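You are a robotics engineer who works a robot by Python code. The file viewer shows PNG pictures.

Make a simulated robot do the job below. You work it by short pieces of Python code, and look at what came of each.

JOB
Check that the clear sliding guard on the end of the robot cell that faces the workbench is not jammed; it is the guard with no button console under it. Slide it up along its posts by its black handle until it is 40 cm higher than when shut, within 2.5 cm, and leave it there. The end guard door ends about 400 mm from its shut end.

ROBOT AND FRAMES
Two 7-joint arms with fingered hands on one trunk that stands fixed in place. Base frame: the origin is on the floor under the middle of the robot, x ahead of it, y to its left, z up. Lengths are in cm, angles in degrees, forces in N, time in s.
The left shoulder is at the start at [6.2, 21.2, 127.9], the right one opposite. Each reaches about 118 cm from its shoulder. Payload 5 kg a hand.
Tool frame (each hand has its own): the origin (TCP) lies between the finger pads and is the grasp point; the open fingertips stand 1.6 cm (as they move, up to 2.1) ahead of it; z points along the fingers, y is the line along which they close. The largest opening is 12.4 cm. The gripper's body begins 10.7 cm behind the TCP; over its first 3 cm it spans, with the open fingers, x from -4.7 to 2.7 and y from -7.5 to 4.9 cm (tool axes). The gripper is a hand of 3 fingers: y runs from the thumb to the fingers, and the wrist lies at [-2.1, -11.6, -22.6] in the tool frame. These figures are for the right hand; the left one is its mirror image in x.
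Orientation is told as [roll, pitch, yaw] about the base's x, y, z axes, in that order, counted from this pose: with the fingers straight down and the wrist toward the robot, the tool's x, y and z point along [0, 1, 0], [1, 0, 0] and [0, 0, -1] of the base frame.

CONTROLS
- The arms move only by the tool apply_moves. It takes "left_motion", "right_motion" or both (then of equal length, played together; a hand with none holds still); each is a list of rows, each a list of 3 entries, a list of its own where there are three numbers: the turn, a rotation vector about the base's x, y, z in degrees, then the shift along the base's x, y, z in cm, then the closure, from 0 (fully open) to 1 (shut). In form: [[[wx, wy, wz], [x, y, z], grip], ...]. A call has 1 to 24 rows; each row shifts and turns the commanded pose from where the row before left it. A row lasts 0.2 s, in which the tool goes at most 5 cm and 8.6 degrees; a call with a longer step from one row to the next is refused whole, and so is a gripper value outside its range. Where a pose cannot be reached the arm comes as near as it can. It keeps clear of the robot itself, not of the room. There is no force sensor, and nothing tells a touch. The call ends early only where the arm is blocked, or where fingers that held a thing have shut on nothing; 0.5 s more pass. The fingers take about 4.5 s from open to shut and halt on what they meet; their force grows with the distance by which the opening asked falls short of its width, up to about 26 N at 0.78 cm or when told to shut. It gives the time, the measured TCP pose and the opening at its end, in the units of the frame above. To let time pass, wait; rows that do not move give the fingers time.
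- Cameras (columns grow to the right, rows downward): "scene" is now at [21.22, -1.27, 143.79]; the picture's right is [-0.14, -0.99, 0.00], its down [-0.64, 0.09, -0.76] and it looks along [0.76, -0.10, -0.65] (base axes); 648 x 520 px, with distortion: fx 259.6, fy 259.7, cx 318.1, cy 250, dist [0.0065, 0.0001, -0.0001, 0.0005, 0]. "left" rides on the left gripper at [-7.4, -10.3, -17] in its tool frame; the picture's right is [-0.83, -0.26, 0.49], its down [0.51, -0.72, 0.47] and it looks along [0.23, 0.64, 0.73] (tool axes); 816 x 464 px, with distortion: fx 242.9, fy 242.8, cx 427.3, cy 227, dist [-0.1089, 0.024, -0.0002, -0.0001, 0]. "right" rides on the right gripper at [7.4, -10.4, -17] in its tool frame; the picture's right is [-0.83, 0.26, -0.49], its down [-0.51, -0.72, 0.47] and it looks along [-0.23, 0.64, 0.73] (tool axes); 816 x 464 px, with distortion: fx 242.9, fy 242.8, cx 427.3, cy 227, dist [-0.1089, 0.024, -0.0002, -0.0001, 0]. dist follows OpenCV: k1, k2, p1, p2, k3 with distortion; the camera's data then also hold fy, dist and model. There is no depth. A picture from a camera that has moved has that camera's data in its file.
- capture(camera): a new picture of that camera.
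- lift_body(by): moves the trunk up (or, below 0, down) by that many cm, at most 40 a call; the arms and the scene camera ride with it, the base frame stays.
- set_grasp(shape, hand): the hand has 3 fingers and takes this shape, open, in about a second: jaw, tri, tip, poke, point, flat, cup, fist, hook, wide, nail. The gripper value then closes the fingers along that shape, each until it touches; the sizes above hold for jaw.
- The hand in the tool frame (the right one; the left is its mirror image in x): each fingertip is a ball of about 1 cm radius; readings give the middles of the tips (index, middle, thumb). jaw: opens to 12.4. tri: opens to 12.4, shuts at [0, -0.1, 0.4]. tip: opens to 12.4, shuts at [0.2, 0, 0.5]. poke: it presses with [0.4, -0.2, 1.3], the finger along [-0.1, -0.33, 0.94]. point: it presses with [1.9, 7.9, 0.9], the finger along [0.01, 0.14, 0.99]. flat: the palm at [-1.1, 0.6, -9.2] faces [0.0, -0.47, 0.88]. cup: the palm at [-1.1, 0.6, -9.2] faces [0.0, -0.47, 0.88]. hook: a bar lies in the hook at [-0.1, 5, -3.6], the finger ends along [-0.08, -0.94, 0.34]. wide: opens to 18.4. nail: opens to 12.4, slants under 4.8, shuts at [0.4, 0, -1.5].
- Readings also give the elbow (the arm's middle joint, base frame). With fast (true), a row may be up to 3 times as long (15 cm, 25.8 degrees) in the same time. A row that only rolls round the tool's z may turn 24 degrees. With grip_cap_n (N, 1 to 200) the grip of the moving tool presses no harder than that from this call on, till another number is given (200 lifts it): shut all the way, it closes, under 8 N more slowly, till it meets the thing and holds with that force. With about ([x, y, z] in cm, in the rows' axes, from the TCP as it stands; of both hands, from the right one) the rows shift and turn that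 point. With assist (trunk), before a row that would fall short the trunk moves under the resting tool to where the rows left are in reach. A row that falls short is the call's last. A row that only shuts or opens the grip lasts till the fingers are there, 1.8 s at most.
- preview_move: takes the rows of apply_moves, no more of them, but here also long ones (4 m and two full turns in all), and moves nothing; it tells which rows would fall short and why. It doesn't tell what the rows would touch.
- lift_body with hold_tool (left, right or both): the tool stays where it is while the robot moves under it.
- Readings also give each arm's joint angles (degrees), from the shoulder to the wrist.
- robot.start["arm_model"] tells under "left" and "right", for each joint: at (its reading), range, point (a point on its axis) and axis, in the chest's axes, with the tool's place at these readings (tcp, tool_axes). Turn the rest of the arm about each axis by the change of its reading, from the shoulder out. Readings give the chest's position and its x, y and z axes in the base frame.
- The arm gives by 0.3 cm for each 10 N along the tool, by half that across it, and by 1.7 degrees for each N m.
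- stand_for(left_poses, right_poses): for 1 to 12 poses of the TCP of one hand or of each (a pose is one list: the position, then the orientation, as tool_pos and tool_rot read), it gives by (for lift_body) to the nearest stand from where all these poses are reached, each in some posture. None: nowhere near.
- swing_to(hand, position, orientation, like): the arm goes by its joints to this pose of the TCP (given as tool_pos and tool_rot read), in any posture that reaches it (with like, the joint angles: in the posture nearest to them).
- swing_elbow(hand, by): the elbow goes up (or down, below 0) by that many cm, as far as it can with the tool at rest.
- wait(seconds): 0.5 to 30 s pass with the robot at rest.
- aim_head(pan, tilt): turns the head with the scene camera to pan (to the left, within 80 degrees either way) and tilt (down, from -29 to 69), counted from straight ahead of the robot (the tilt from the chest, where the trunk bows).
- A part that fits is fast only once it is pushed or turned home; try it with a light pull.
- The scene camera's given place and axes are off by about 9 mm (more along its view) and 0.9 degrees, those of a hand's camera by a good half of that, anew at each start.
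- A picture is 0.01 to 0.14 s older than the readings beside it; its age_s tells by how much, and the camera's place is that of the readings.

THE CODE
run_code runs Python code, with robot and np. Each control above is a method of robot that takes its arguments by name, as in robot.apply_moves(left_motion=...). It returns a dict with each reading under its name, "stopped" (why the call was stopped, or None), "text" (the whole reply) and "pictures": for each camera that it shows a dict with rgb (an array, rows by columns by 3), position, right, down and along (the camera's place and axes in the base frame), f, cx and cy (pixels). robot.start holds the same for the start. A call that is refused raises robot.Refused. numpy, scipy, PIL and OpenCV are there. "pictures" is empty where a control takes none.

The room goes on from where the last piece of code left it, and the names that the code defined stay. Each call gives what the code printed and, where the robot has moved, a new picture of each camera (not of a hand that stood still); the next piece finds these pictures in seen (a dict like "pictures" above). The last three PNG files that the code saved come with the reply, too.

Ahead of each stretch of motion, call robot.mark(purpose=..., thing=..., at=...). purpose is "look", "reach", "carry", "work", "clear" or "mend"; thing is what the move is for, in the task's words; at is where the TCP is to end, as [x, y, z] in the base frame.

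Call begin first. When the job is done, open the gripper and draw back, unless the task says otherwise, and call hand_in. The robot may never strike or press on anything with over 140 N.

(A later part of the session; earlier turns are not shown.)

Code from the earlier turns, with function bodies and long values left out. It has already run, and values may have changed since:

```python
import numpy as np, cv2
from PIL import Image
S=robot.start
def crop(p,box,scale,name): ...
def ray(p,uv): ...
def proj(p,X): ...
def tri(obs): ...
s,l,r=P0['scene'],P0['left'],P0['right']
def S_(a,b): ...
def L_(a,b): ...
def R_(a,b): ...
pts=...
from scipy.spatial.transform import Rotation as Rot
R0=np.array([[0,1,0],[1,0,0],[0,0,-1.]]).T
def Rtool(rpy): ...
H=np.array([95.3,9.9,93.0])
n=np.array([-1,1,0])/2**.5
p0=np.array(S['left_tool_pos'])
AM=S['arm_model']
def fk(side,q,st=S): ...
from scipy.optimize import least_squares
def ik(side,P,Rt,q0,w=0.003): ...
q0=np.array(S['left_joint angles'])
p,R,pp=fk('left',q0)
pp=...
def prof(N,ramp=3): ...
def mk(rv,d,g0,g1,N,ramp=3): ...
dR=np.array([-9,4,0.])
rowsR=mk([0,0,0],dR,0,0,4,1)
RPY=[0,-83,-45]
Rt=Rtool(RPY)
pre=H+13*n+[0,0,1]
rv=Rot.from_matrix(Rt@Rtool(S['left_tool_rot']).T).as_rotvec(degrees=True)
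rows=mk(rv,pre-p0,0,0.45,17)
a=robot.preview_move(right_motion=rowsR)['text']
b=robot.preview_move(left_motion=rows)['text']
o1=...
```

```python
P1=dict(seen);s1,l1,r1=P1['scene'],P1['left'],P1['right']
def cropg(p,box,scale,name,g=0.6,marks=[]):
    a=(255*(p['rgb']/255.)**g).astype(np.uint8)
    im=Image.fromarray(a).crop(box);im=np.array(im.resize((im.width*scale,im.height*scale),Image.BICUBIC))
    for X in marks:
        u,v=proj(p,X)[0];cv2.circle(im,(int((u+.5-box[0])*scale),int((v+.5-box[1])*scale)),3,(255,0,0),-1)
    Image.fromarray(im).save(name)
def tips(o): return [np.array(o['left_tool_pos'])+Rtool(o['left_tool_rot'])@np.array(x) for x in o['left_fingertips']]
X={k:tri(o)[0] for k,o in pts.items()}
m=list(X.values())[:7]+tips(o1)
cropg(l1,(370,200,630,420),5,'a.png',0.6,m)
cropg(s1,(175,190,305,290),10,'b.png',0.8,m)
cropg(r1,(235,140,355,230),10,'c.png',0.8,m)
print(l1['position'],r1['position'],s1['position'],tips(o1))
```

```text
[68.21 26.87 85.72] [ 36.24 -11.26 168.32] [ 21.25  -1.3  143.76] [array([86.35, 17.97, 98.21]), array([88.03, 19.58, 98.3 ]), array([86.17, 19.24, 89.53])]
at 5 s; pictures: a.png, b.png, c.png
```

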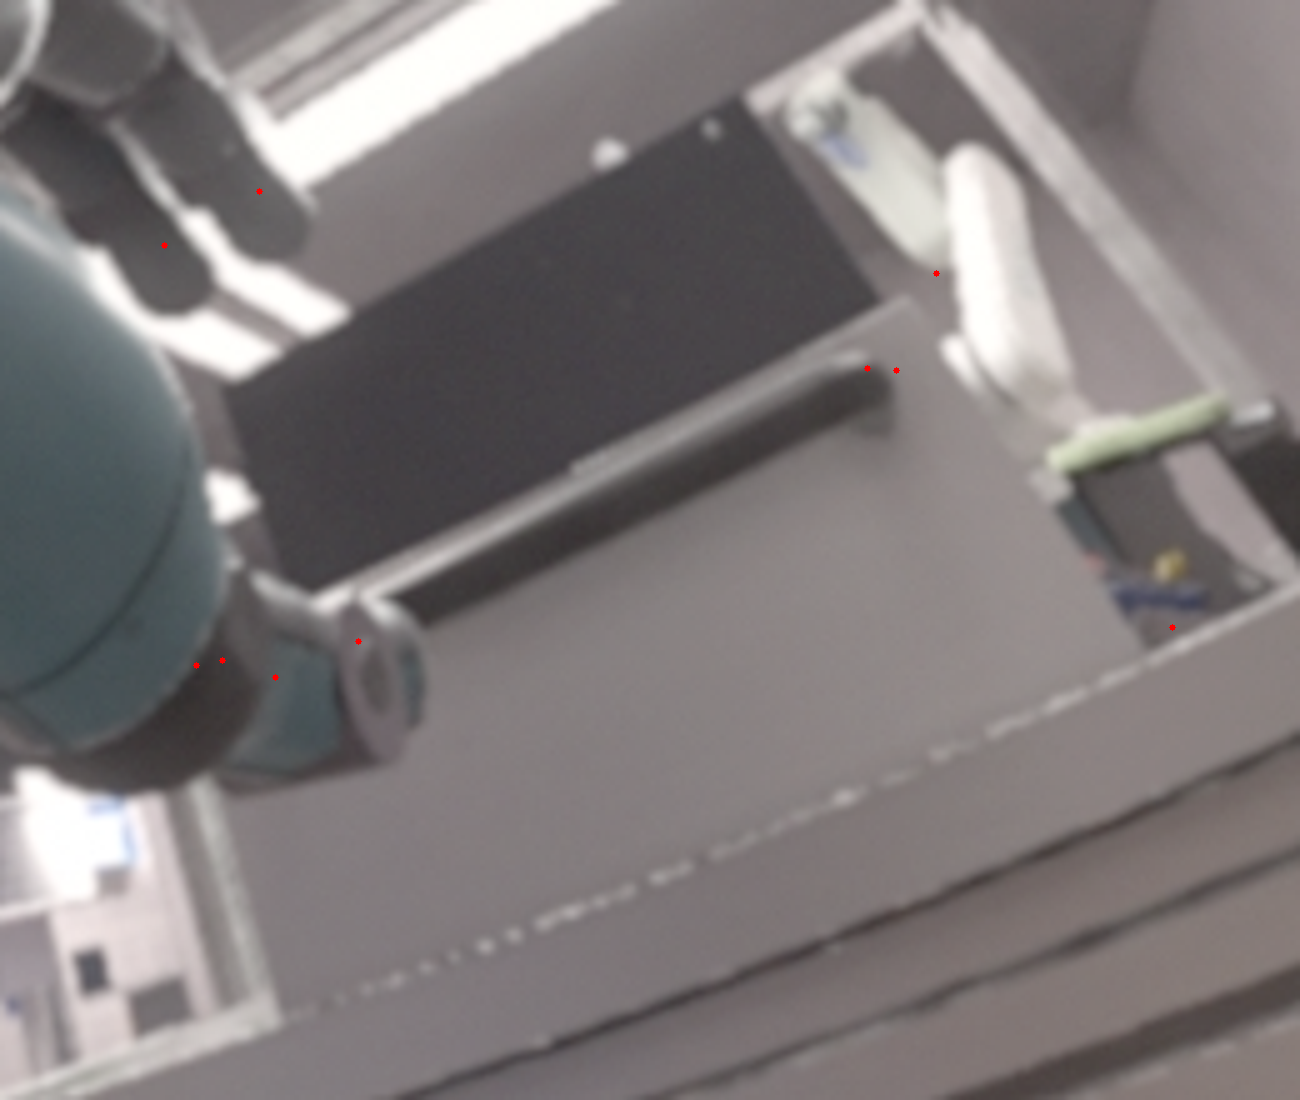

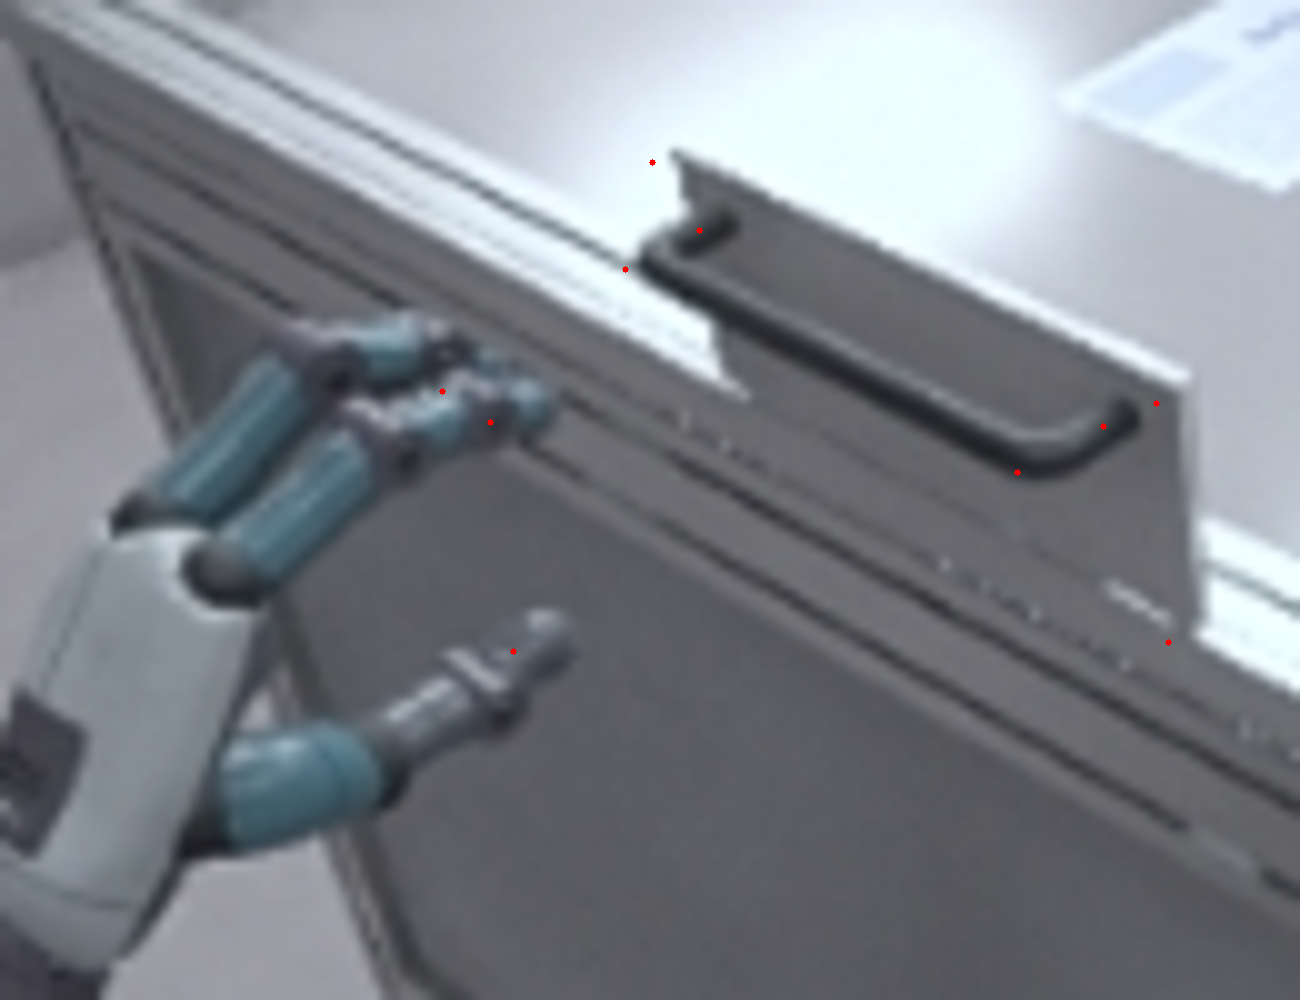

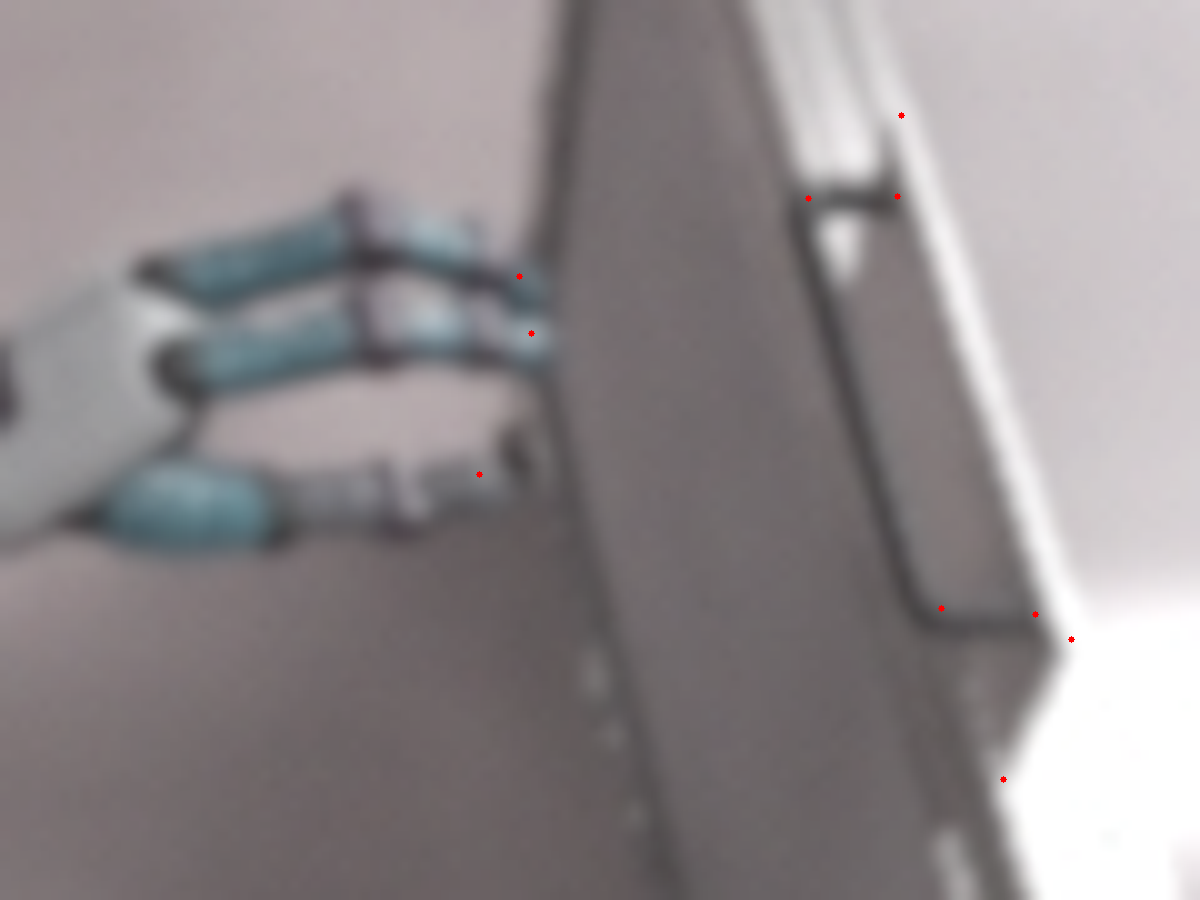

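```python
def adj(p,e):
    A=np.stack([p['right'],p['down'],p['along']],1);B=A@Rot.from_rotvec(e[3:],degrees=True).as_matrix()
    q=dict(p);q['position']=p['position']+A@e[:3];q['right'],q['down'],q['along']=B.T;return q
def U(box,sc):return lambda a,b:(box[0]-.5+a/sc,box[1]-.5+b/sc)
ul1,us1,ur1=U((370,200),5),U((175,190),10),U((235,140),10)
OBS=[]
for k,o in pts.items():
    for p,uv in o: OBS.append(('scene' if p is s else 'left' if p is l else 'right',p,k,uv,1.5 if 'leg' in k else .8))
for k,uv in dict(plateTR=(905,298),plateBR=(1152,655),plateBL=(278,1020),footR=(865,410),barR=(855,380)).items():OBS.append(('left',l1,k,ul1(*uv),1 if 'plate' in k else 2))
for k,uv in dict(footR=(1035,625),footL=(888,203),barR=(932,618),barL=(800,205),plateTR=(1068,655),plateBR=(1000,790)).items():OBS.append(('right',r1,k,ur1(*uv),.8))
T=tips(o1)
for i,uv in enumerate([(268,218),(170,272),(375,660)]):OBS.append(('left',l1,T[i],ul1(*uv),2 if i<2 else 4))
for i,uv in enumerate([(528,408),(480,375),(545,638)]):OBS.append(('scene',s1,T[i],us1(*uv),.8))
for i,uv in enumerate([(530,345),(520,285),(478,487)]):OBS.append(('right',r1,T[i],ur1(*uv),.8))
LIN=[('left',l1,ul1(*uv)) for uv in [(600,502),(450,577),(800,401)]]+[('scene',s1,us1(*uv)) for uv in [(750,314),(950,418)]]+[('right',r1,ur1(*uv)) for uv in [(825,300),(892,500)]]+[('left',l,L_(*uv)[1]) for uv in [(300,345),(600,396)]]
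def model(g):
    c=g[:3];a=np.radians(g[3]);tt=np.array([np.cos(a),np.sin(a),0]);nn=np.array([-tt[1],tt[0],0]);Z=np.array([0,0,1.])
    so,hl,pw,pt,pb=g[4:9];b=c-so*nn
    return dict(barL=c+(hl-.4)*tt-.4*nn,barR=c-(hl-.4)*tt-.4*nn,footL=b+hl*tt,footR=b-hl*tt,plateTL=b+pw*tt+pt*Z,plateTR=b-pw*tt+pt*Z,plateBL=b+pw*tt-pb*Z,plateBR=b-pw*tt-pb*Z,legL=g[9:12],legR=g[12:15],c=c,t=tt,n=nn)
CI={'scene':0,'left':1,'right':2}
sig=np.array([[.5,.5,.8,.55,.55,.55],[.3,.3,.45,.32,.32,.32],[.3,.3,.45,.32,.32,.32]])
def res(x):
    E=x[:18].reshape(3,6);M=model(x[18:]);out=[(E/sig).ravel()]
    for c,p,k,uv,sg in OBS: out.append((proj(adj(p,E[CI[c]]),M[k] if isinstance(k,str) else k)[0]-uv)/sg)
    for c,p,uv in LIN:
        o,d=ray(adj(p,E[CI[c]]),uv);w=np.cross(M['t'],M['c']-o);w/=np.linalg.norm(w);out.append([w@d*250/.7])
    return np.concatenate(out)
x0=np.r_[np.zeros(18),H,45,4,10,12.5,2,8,X['legL'],X['legR']]
f=least_squares(res,x0);sd=np.sqrt(np.diag(np.linalg.inv(f.jac.T@f.jac)))
E=f.x[:18].reshape(3,6);print(E);print(f.x[18:]);print(sd[18:]);print(f.fun.round(1))
```

```text
[[-0.3   0.33  0.32  0.01 -0.58 -0.25]
 [-0.   -0.48 -0.42 -0.08  0.02  0.13]
 [-0.07 -0.25  0.14  0.31  0.1  -0.16]]
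[ 95.47  10.38  92.93  45.38   3.8    9.98  12.36   1.95   8.3  147.26
  53.94  -0.93  50.89 -43.24  -2.64]
[0.13 0.12 0.12 0.36 0.11 0.09 0.1  0.12 0.11 3.35 1.78 4.95 0.53 1.29
 3.79]
[-0.6  0.7  0.4  0.  -1.1 -0.5 -0.  -1.6 -0.9 -0.3  0.1  0.4 -0.2 -0.8
  0.3  1.   0.3 -0.5 -0.5 -0.3 -0.7 -0.  -0.1  0.3 -0.6 -0.3 -0.7 -0.8
 -0.1  0.3  0.6 -0.4  1.4  0.3 -0.2 -0.3 -0.6  0.4  1.  -0.9 -0.1 -0.4
 -0.5  0.1  0.3 -0.4  0.3 -0.   1.1 -0.   0.2 -0.   0.3  0.3  0.4 -0.2
  0.9  0.3  0.3 -0.3 -0.3  0.7  0.2 -0.  -0.2 -0.3 -0.2  0.3  0.4  0.6
  1.4 -0.2 -0.4  0.5  0.3 -0.4  0.7 -1.  -0.5 -0.1 -0.8 -0.6  0.1 -0.3
  0.2  0.2  0.5  0.4 -1.  -1.2 -0.1 -0.  -0.8 -0.5 -0.3 -0.6 -0.9 -0.1
 -0.1 -0.  -0.1  0.2  0.5 -0.1 -0.2  0.5 -0.4  0.9 -0.2  0.3 -0.2  0.1
 -0.1 -0.5 -0.2 -0.5 -1.  -0.9  0.1]
at 5 s; pictures: none, as the robot has not moved
```

```python
M=model(f.x[18:]);C=M['c'].copy();n=M['n'];t=M['t']
G=C-0.5*n
robot.mark(purpose='reach',thing='black handle of the sliding guard',at=[float(x) for x in G])
o2=robot.apply_moves(left_motion=mk([0,0,0],G-np.array(o1['left_tool_pos']),0.45,0.66,7,2));print(G,o2['text'])
P2={k:robot.capture(camera=k)['pictures'][k] for k in ('scene','left','right')}
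m=[M[k] for k in ('barL','barR','footL','footR','plateTL','plateTR','plateBL','plateBR','c')]+tips(o2)
cropg(adj(P2['left'],E[1]),(330,160,690,464),4,'a.png',0.6,m)
cropg(adj(P2['scene'],E[0]),(200,180,320,280),10,'b.png',0.8,m)
cropg(adj(P2['right'],E[2]),(255,130,365,220),10,'c.png',0.8,m)
```

```text
[95.83 10.02 92.93] clock: 7.3
left_tool_pos: [95.83, 9.86, 92.88]
left_tool_rot: [0.5, -83.0, -45.8]
left_opening: 4.23
left_shape: jaw
left_fingertips: [[-0.85, 2.99, 0.51], [1.49, 3.11, 0.49], [0.07, -3.21, 0.42]]
left_joint angles: [61.0, 14.0, -20.9, 49.5, -19.9, 52.7, 52.0]
left_elbow: [37.28, 31.47, 92.84]
right_tool_pos: [46.69, -18.71, 151.53]
right_tool_rot: [0.1, 0.0, -0.1]
right_opening: 12.36
right_shape: jaw
right_fingertips: [[0.95, 7.17, 0.43], [-1.63, 7.23, 0.56], [-0.06, -7.23, 0.14]]
right_joint angles: [27.1, 135.1, 44.7, 116.8, 123.7, -75.7, 51.9]
right_elbow: [6.36, -53.08, 163.39]
left joints allow a turn about the tool's z of: [230.0, -270.0]
trunk travel left (down, up): [-47.0, 9.3]
chest position: [4.42, -0.01, 128.6]
chest axes: [[0.9169, 0.0, -0.3992], [0.0001, 1.0, 0.0001], [0.3992, -0.0001, 0.9169]]
head pan, tilt: [-7.8, 40.4]
at 7 s; pictures: scene, left, a.png, b.png, c.png
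```

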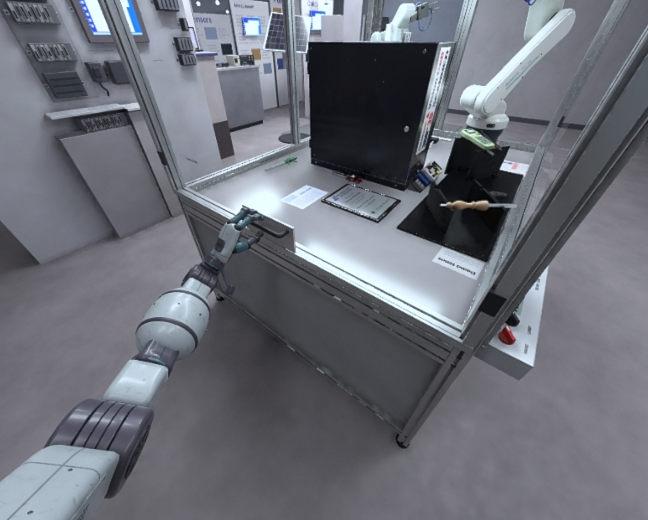

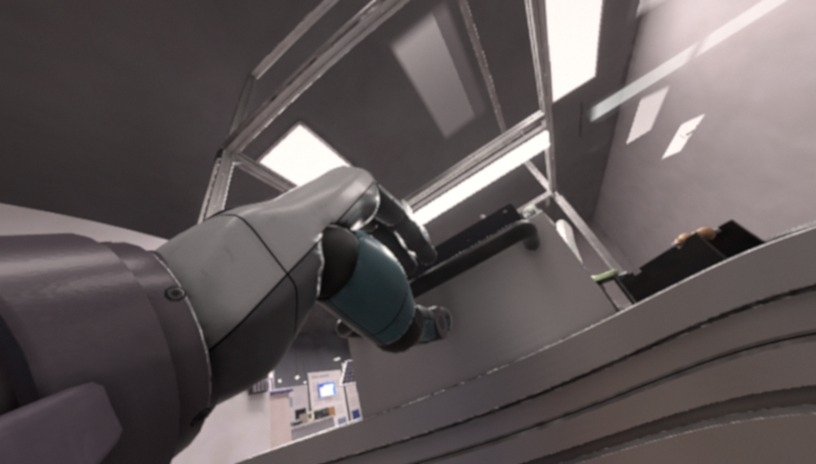

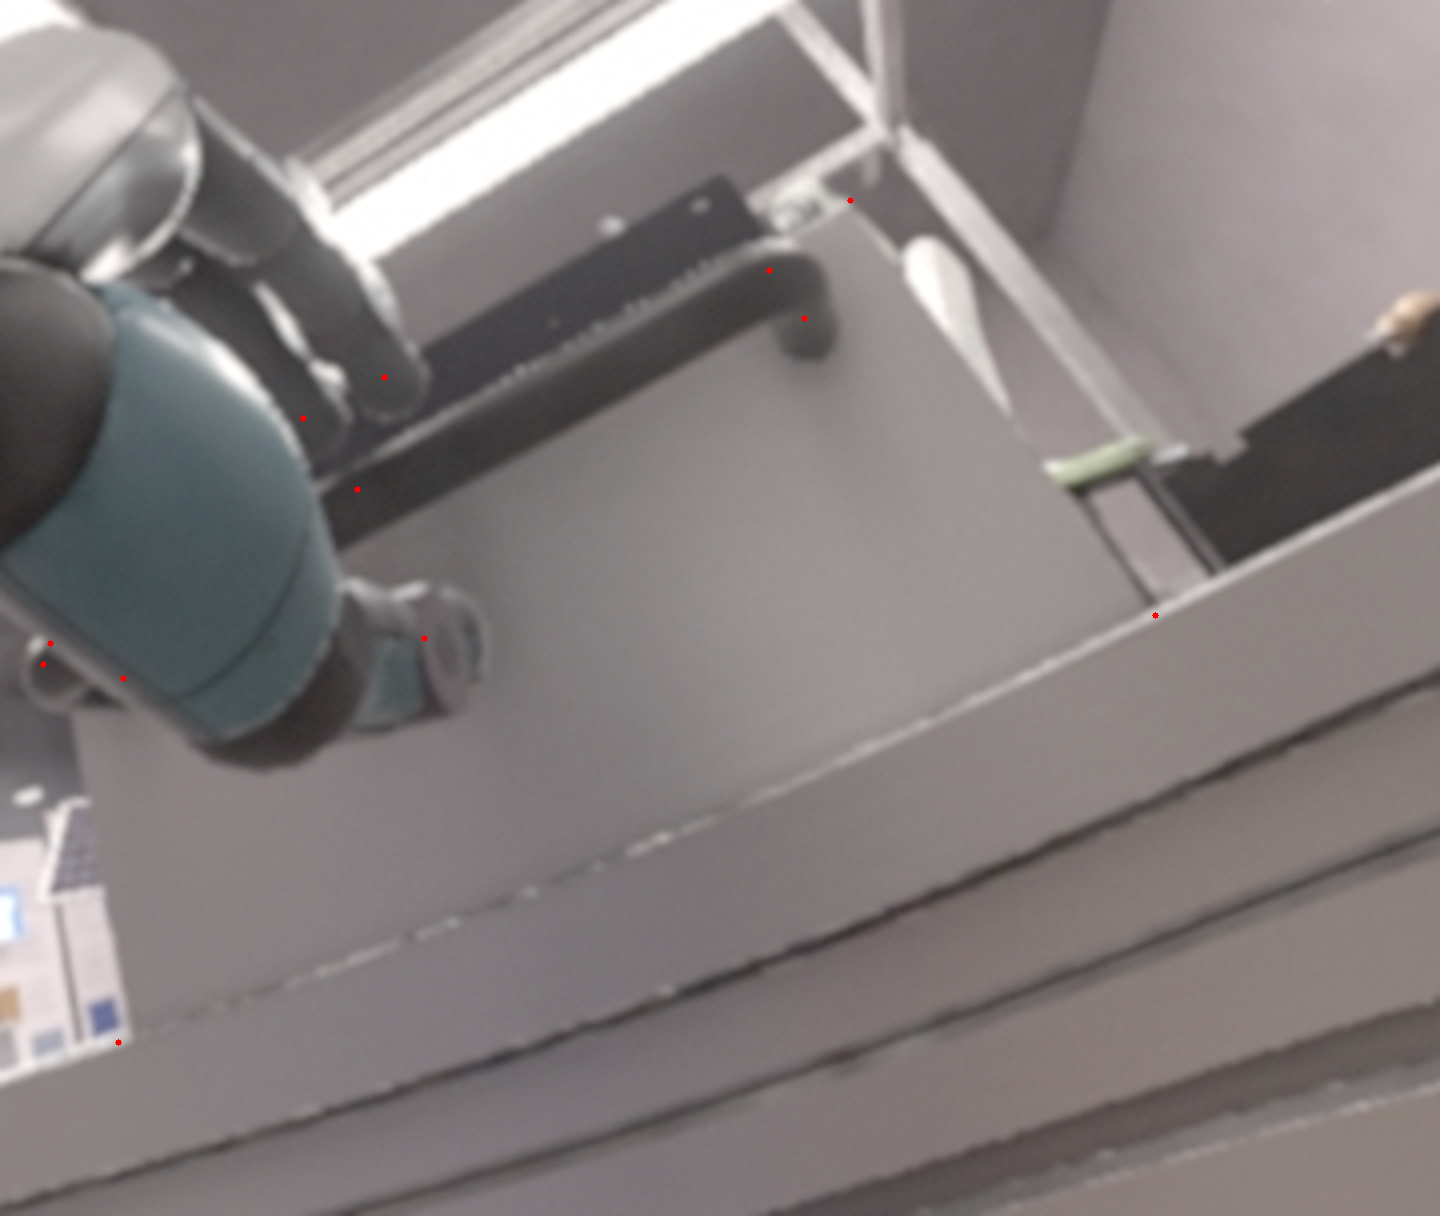

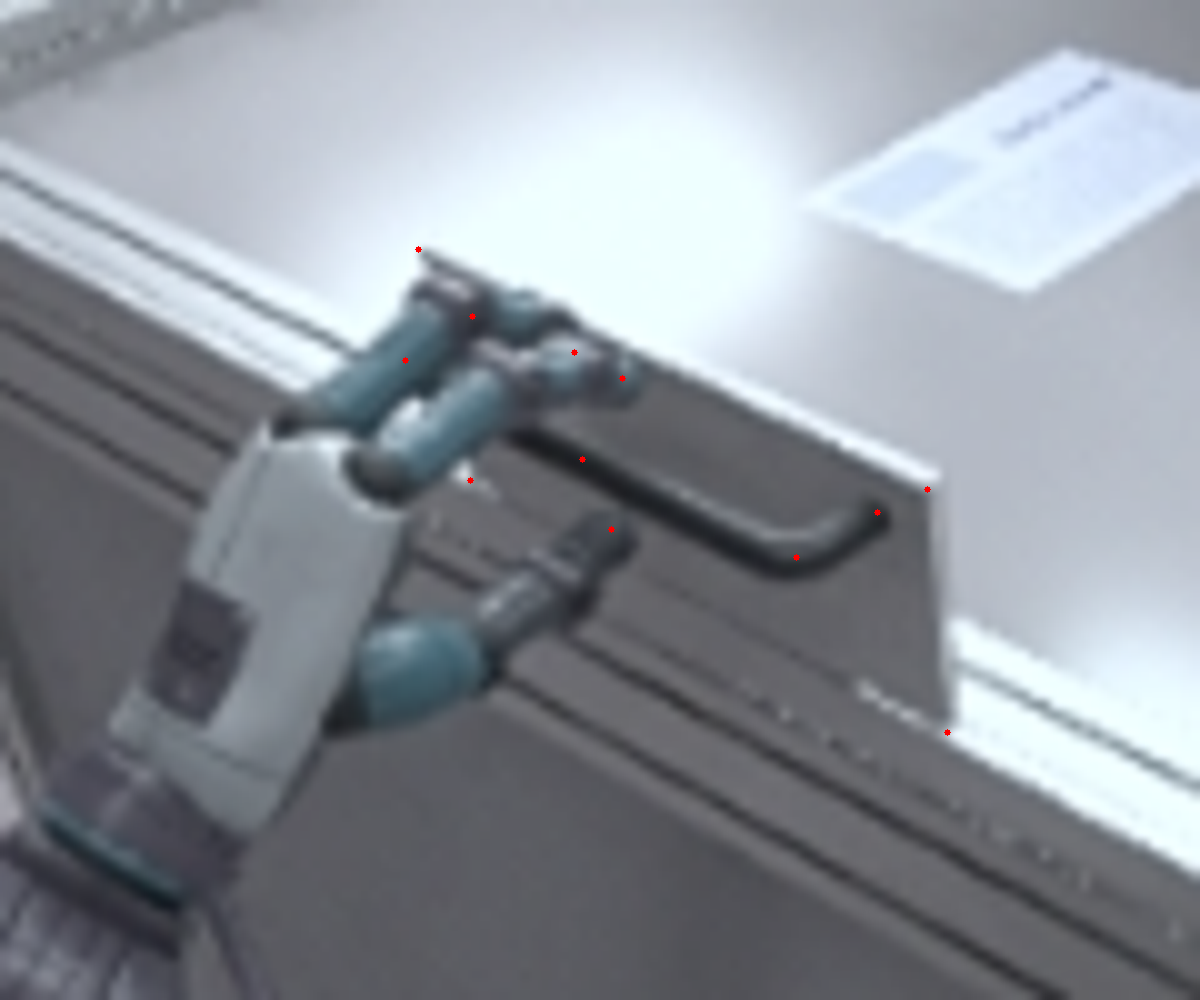

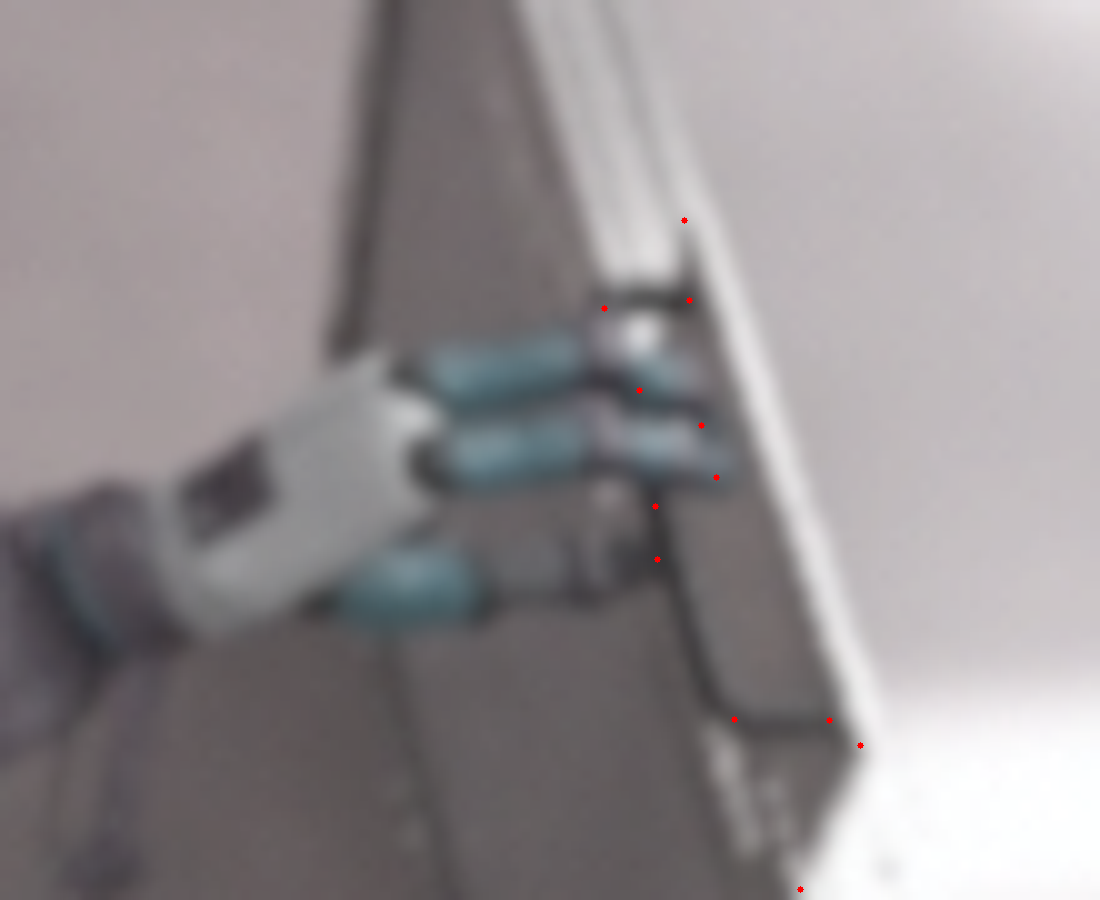

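```python
def show(o):
    print(o['stopped'],*[f"{k}: {o[k]}" for k in ('clock','left_tool_pos','left_tool_rot','left_opening','left_fingertips','left_joint angles','left_elbow','chest position')],sep='\n')
robot.mark(purpose='reach',thing='black handle of the sliding guard',at=[float(x) for x in G])
o3=robot.apply_moves(left_motion=[[[0,0,0],[0,0,0],1.0]]);print(o3['text'])
def look(o,dz):
    P={k:robot.capture(camera=k)['pictures'][k] for k in ('scene','left','right')}
    m=[M[k]+[0,0,dz] for k in ('barL','barR','footL','footR','plateTL','plateTR','plateBL','plateBR','c')]+tips(o)
    cropg(adj(P['left'],E[1]),(330,160,690,464),3,'a.png',0.6,m)
    for k,e,nm in (('scene',E[0],'b.png'),('right',E[2],'c.png')):
        p=adj(P[k],e);u,v=proj(p,C+[0,0,dz])[0].astype(int)
        cropg(p,(u-70,v-55,u+70,v+65),8,nm,0.8,m)
    return P
P3=look(o3,0)
```

```text
clock: 9.4
left_tool_pos: [95.93, 9.84, 93.14]
left_tool_rot: [0.7, -83.0, -46.0]
left_opening: 0.64
left_shape: jaw
left_fingertips: [[-0.62, 1.19, 0.5], [1.52, 1.32, 0.44], [0.14, -1.45, 0.23]]
left_joint angles: [61.0, 14.0, -20.9, 49.5, -20.0, 52.6, 52.0]
left_elbow: [37.28, 31.38, 93.21]
right_tool_pos: [46.67, -18.73, 151.53]
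right_tool_rot: [0.1, 0.0, -0.1]
right_opening: 12.36
right_shape: jaw
right_fingertips: [[0.95, 7.17, 0.43], [-1.63, 7.23, 0.56], [-0.06, -7.23, 0.14]]
right_joint angles: [27.1, 135.1, 44.7, 116.8, 123.7, -75.7, 51.9]
right_elbow: [6.36, -53.08, 163.39]
left joints allow a turn about the tool's z of: [230.0, -270.0]
trunk travel left (down, up): [-47.0, 9.3]
chest position: [4.4, -0.03, 128.6]
chest axes: [[0.9169, 0.0001, -0.3991], [0.0, 1.0, 0.0003], [0.3991, -0.0003, 0.9169]]
head pan, tilt: [-7.8, 40.4]
at 9 s; pictures: scene, left, a.png, b.png, c.png
```

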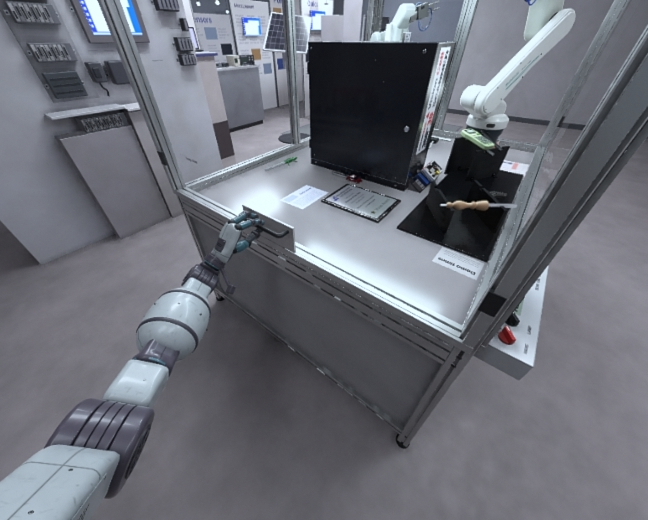

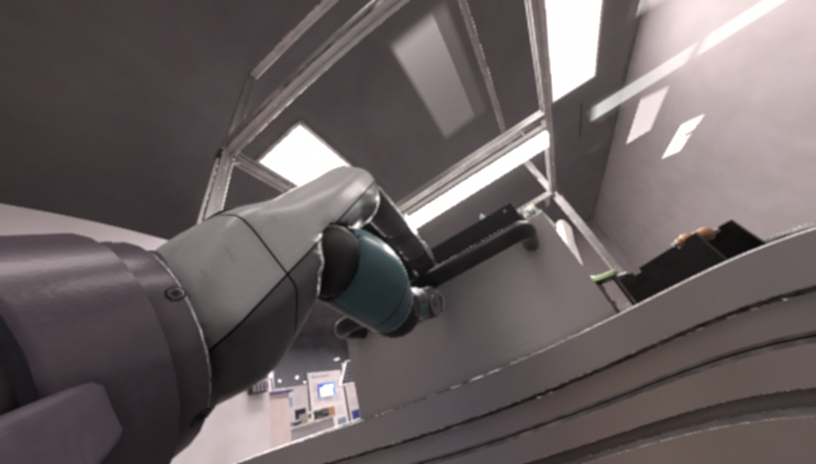

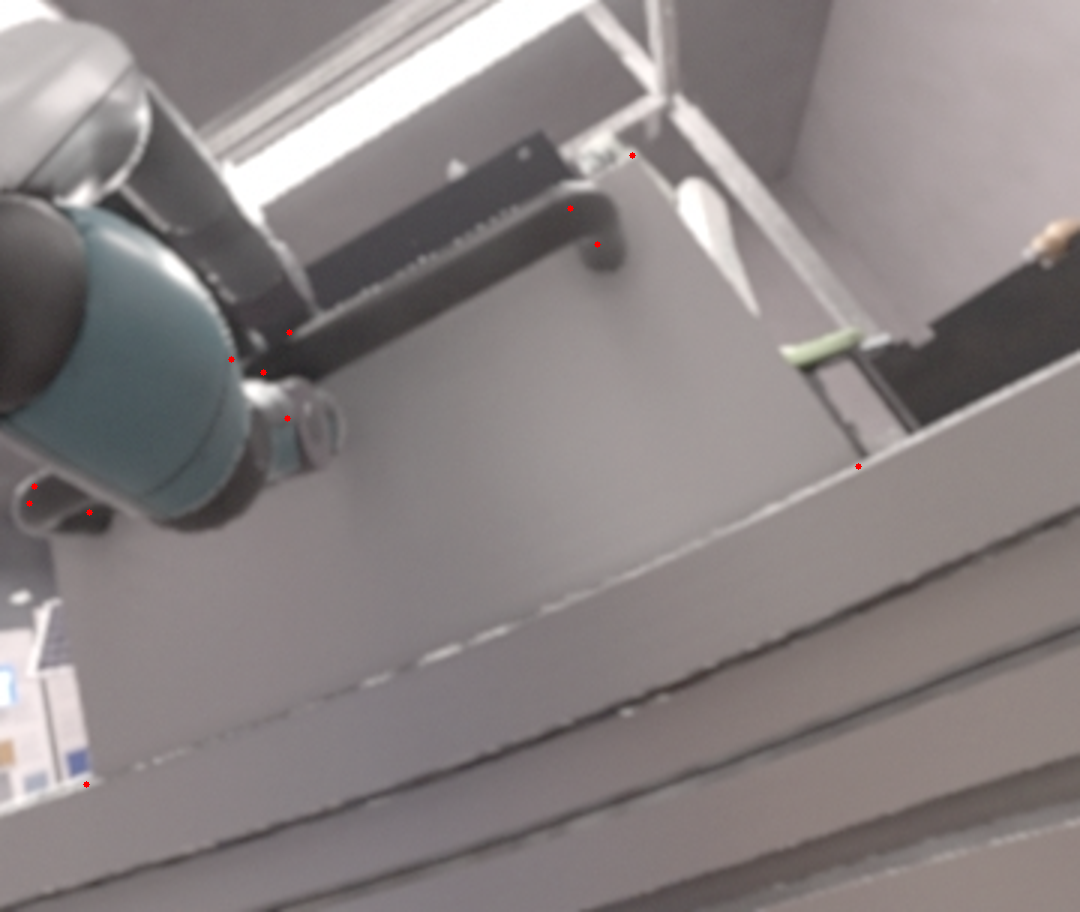

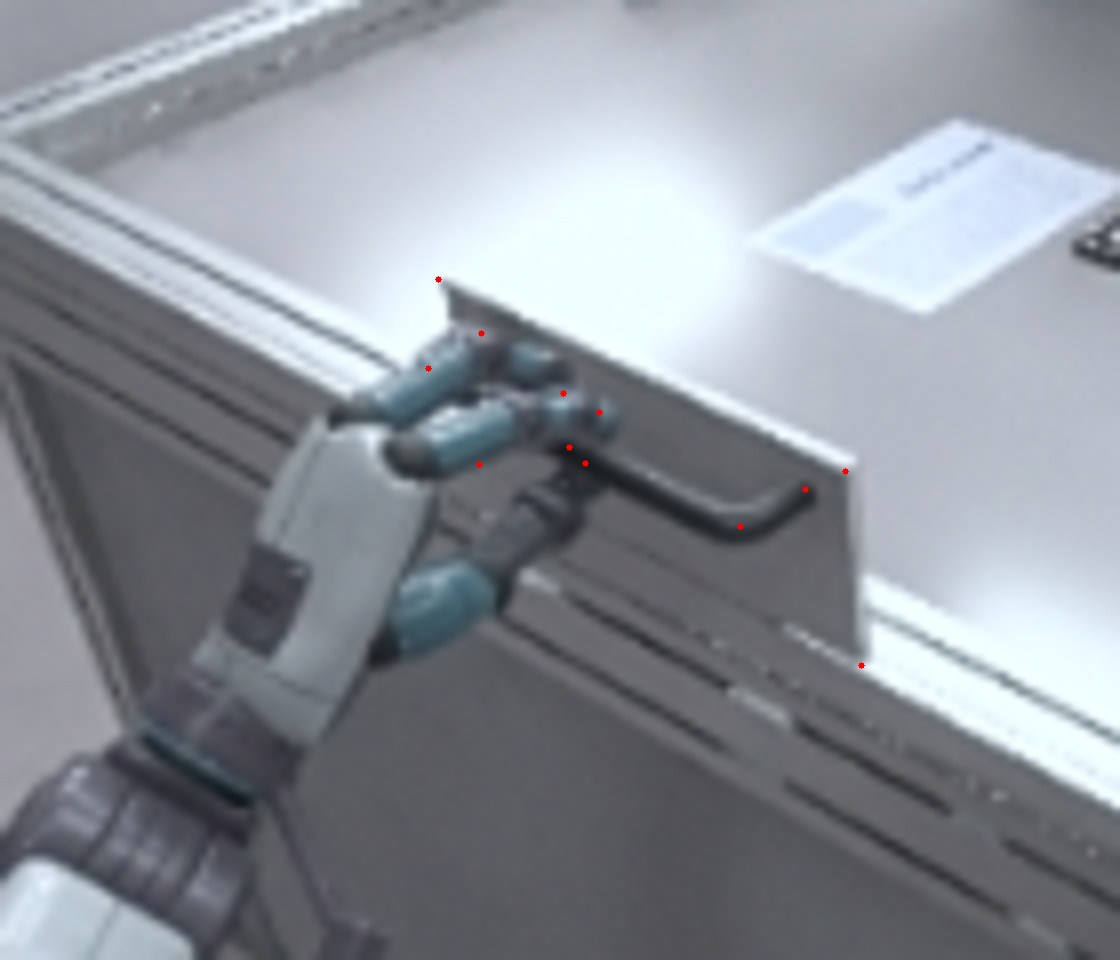

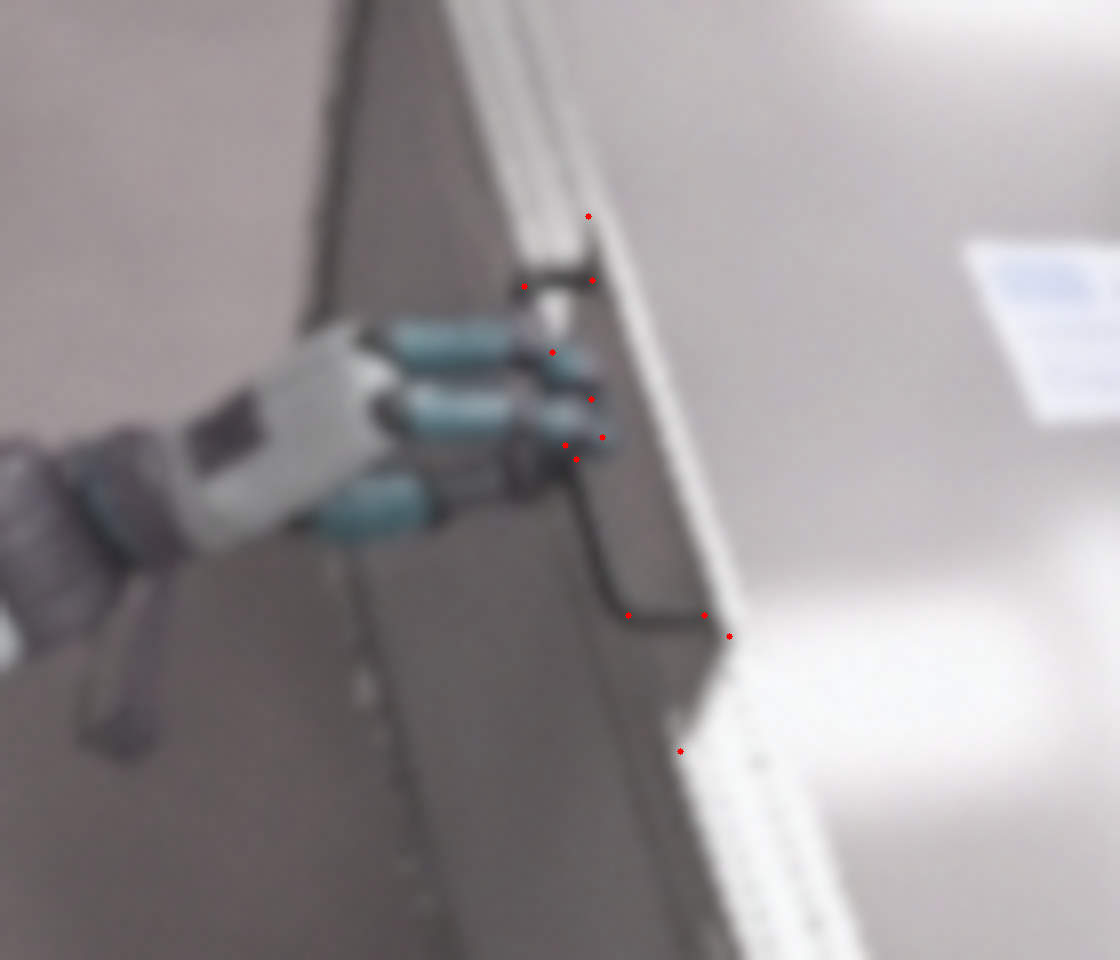

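```python
robot.mark(purpose='work',thing='clear sliding guard, by its black handle',at=[float(x) for x in G+[0,0,40]])
o4=robot.apply_moves(left_motion=mk([0,0,0],[0,0,4],1,1,6,2));show(o4)
P4=look(o4,o4['left_tool_pos'][2]-o3['left_tool_pos'][2])
```

```text
None
clock: 11.0
left_tool_pos: [95.94, 9.89, 96.72]
left_tool_rot: [-1.2, -82.7, -44.1]
left_opening: 0.63
left_fingertips: [[-0.87, 0.74, 0.52], [1.44, 0.99, 0.42], [-0.08, -1.73, 0.44]]
left_joint angles: [60.6, 15.8, -21.7, 55.8, -20.1, 47.4, 54.9]
left_elbow: [36.66, 33.12, 92.9]
chest position: [4.41, 0.17, 128.66]
at 11 s; pictures: scene, left, a.png, b.png, c.png
```

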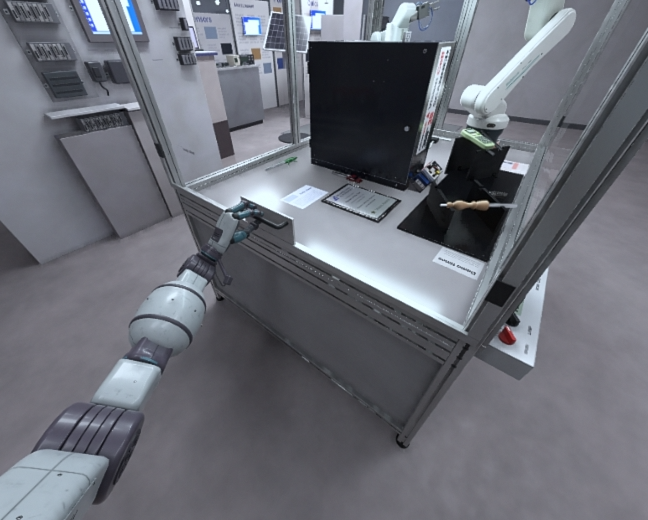

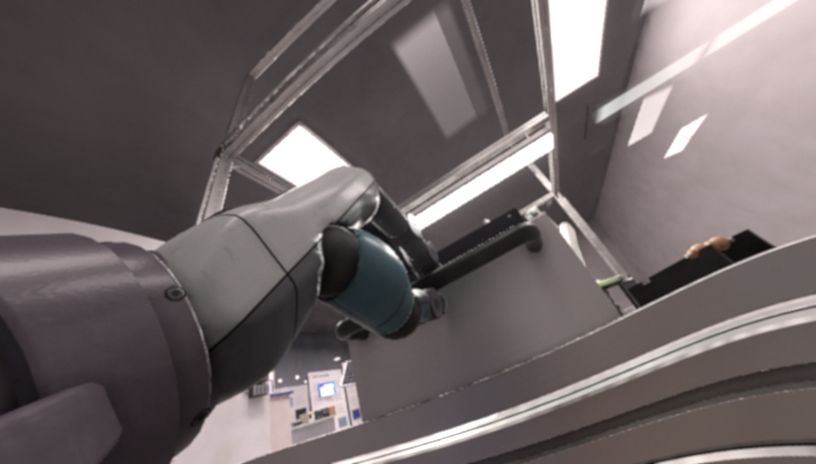

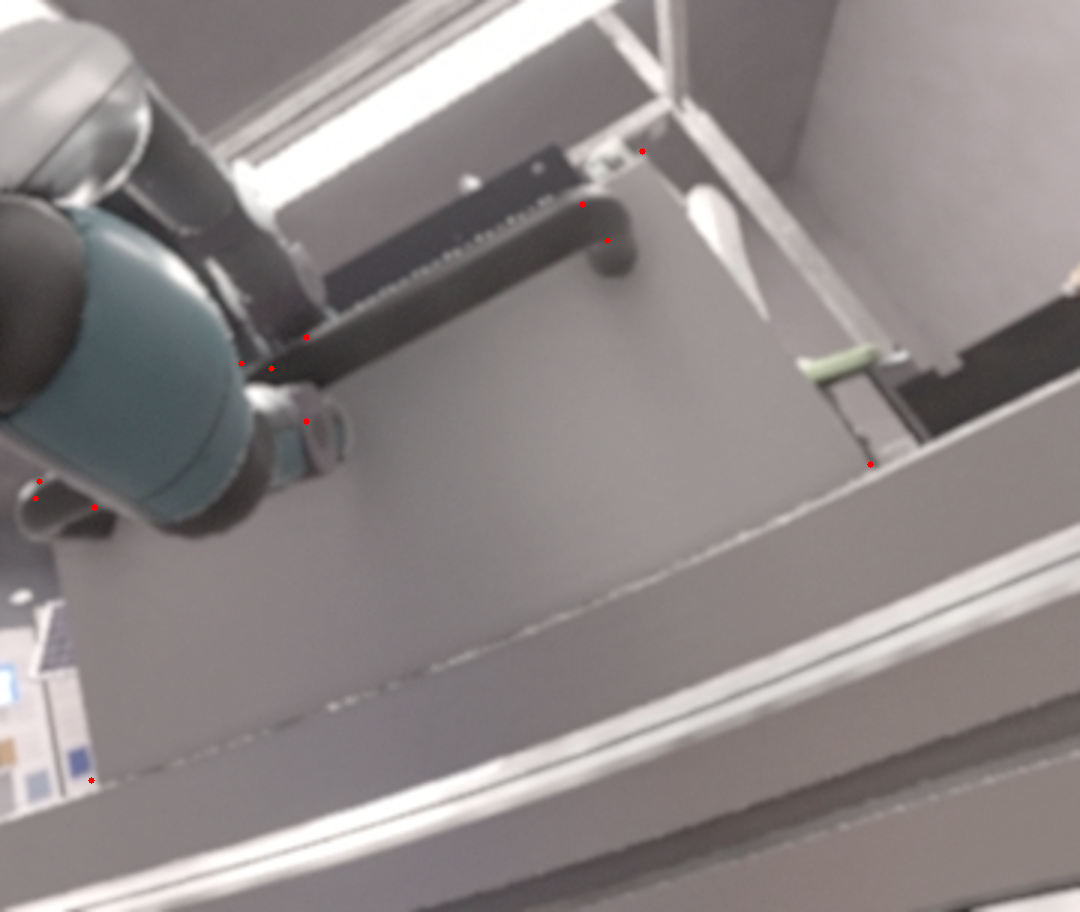

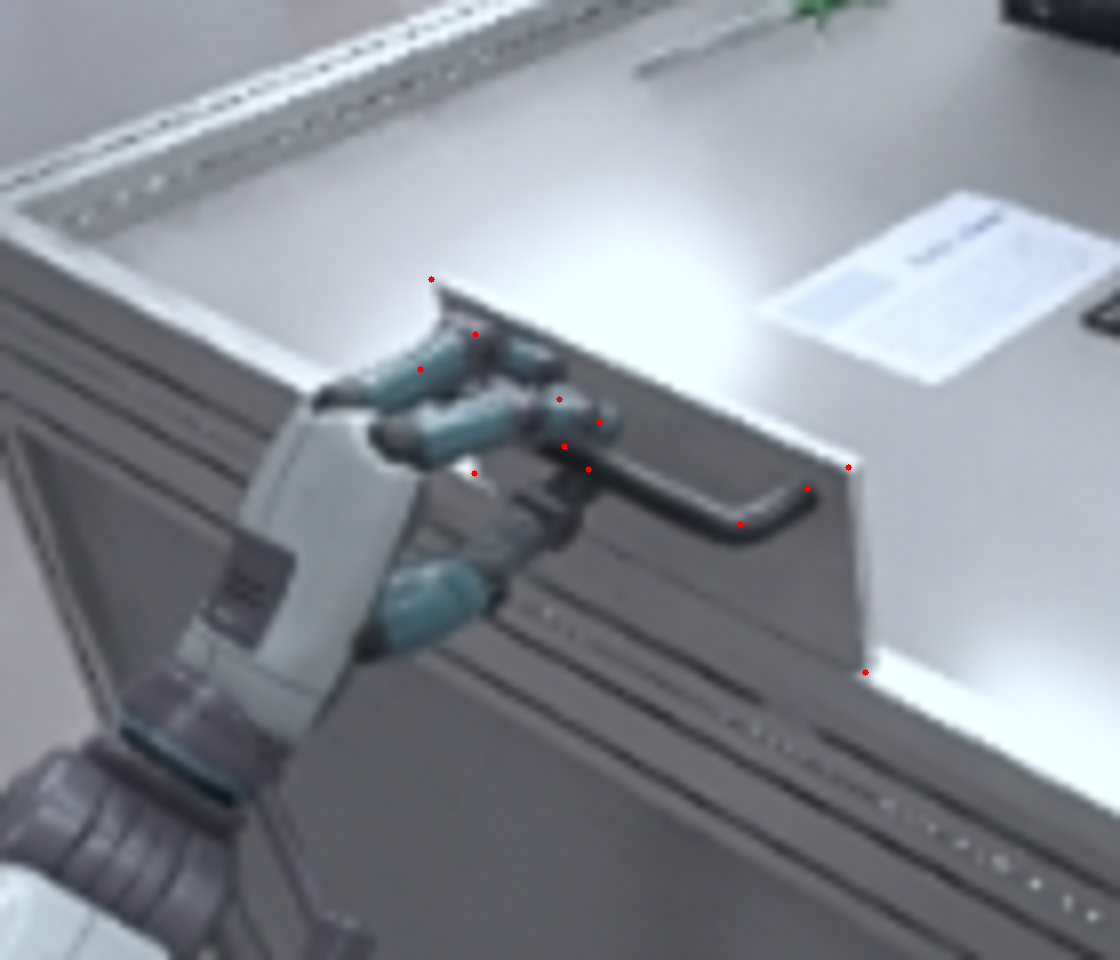

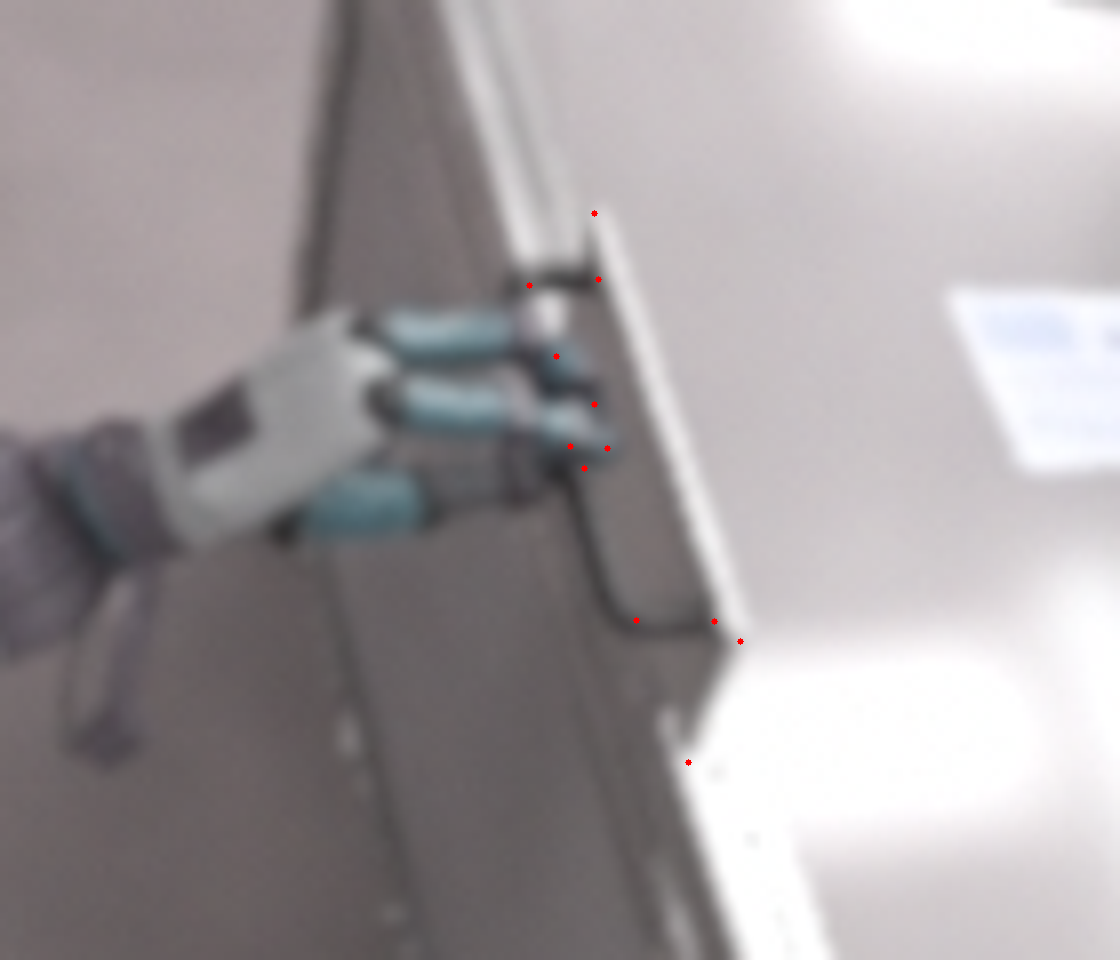

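```python
rows=mk([0,0,0],[0,0,36.7],1,1,24,3)
a=robot.preview_move(left_motion=rows)['text'];print(a)
if 'every row is in reach' in a:
    o5=robot.apply_moves(left_motion=rows);show(o5)
    P5=look(o5,40)
```

```text
every row is in reach
left fingertips at the last pose, as now bent (base frame): [[95.7, 8.8, 134.4], [97.3, 10.6, 134.6], [96.0, 9.7, 131.8]]
None
clock: 16.3
left_tool_pos: [95.99, 9.72, 133.69]
left_tool_rot: [-0.6, -82.7, -44.7]
left_opening: 0.64
left_fingertips: [[-0.81, 0.91, 0.5], [1.58, 0.99, 0.39], [0.01, -1.78, 0.29]]
left_joint angles: [80.3, 30.5, -34.4, 80.7, -22.9, 16.7, 83.6]
left_elbow: [43.28, 43.55, 107.39]
chest position: [4.41, 0.14, 128.62]
at 16 s; pictures: scene, left, a.png, b.png, c.png
```

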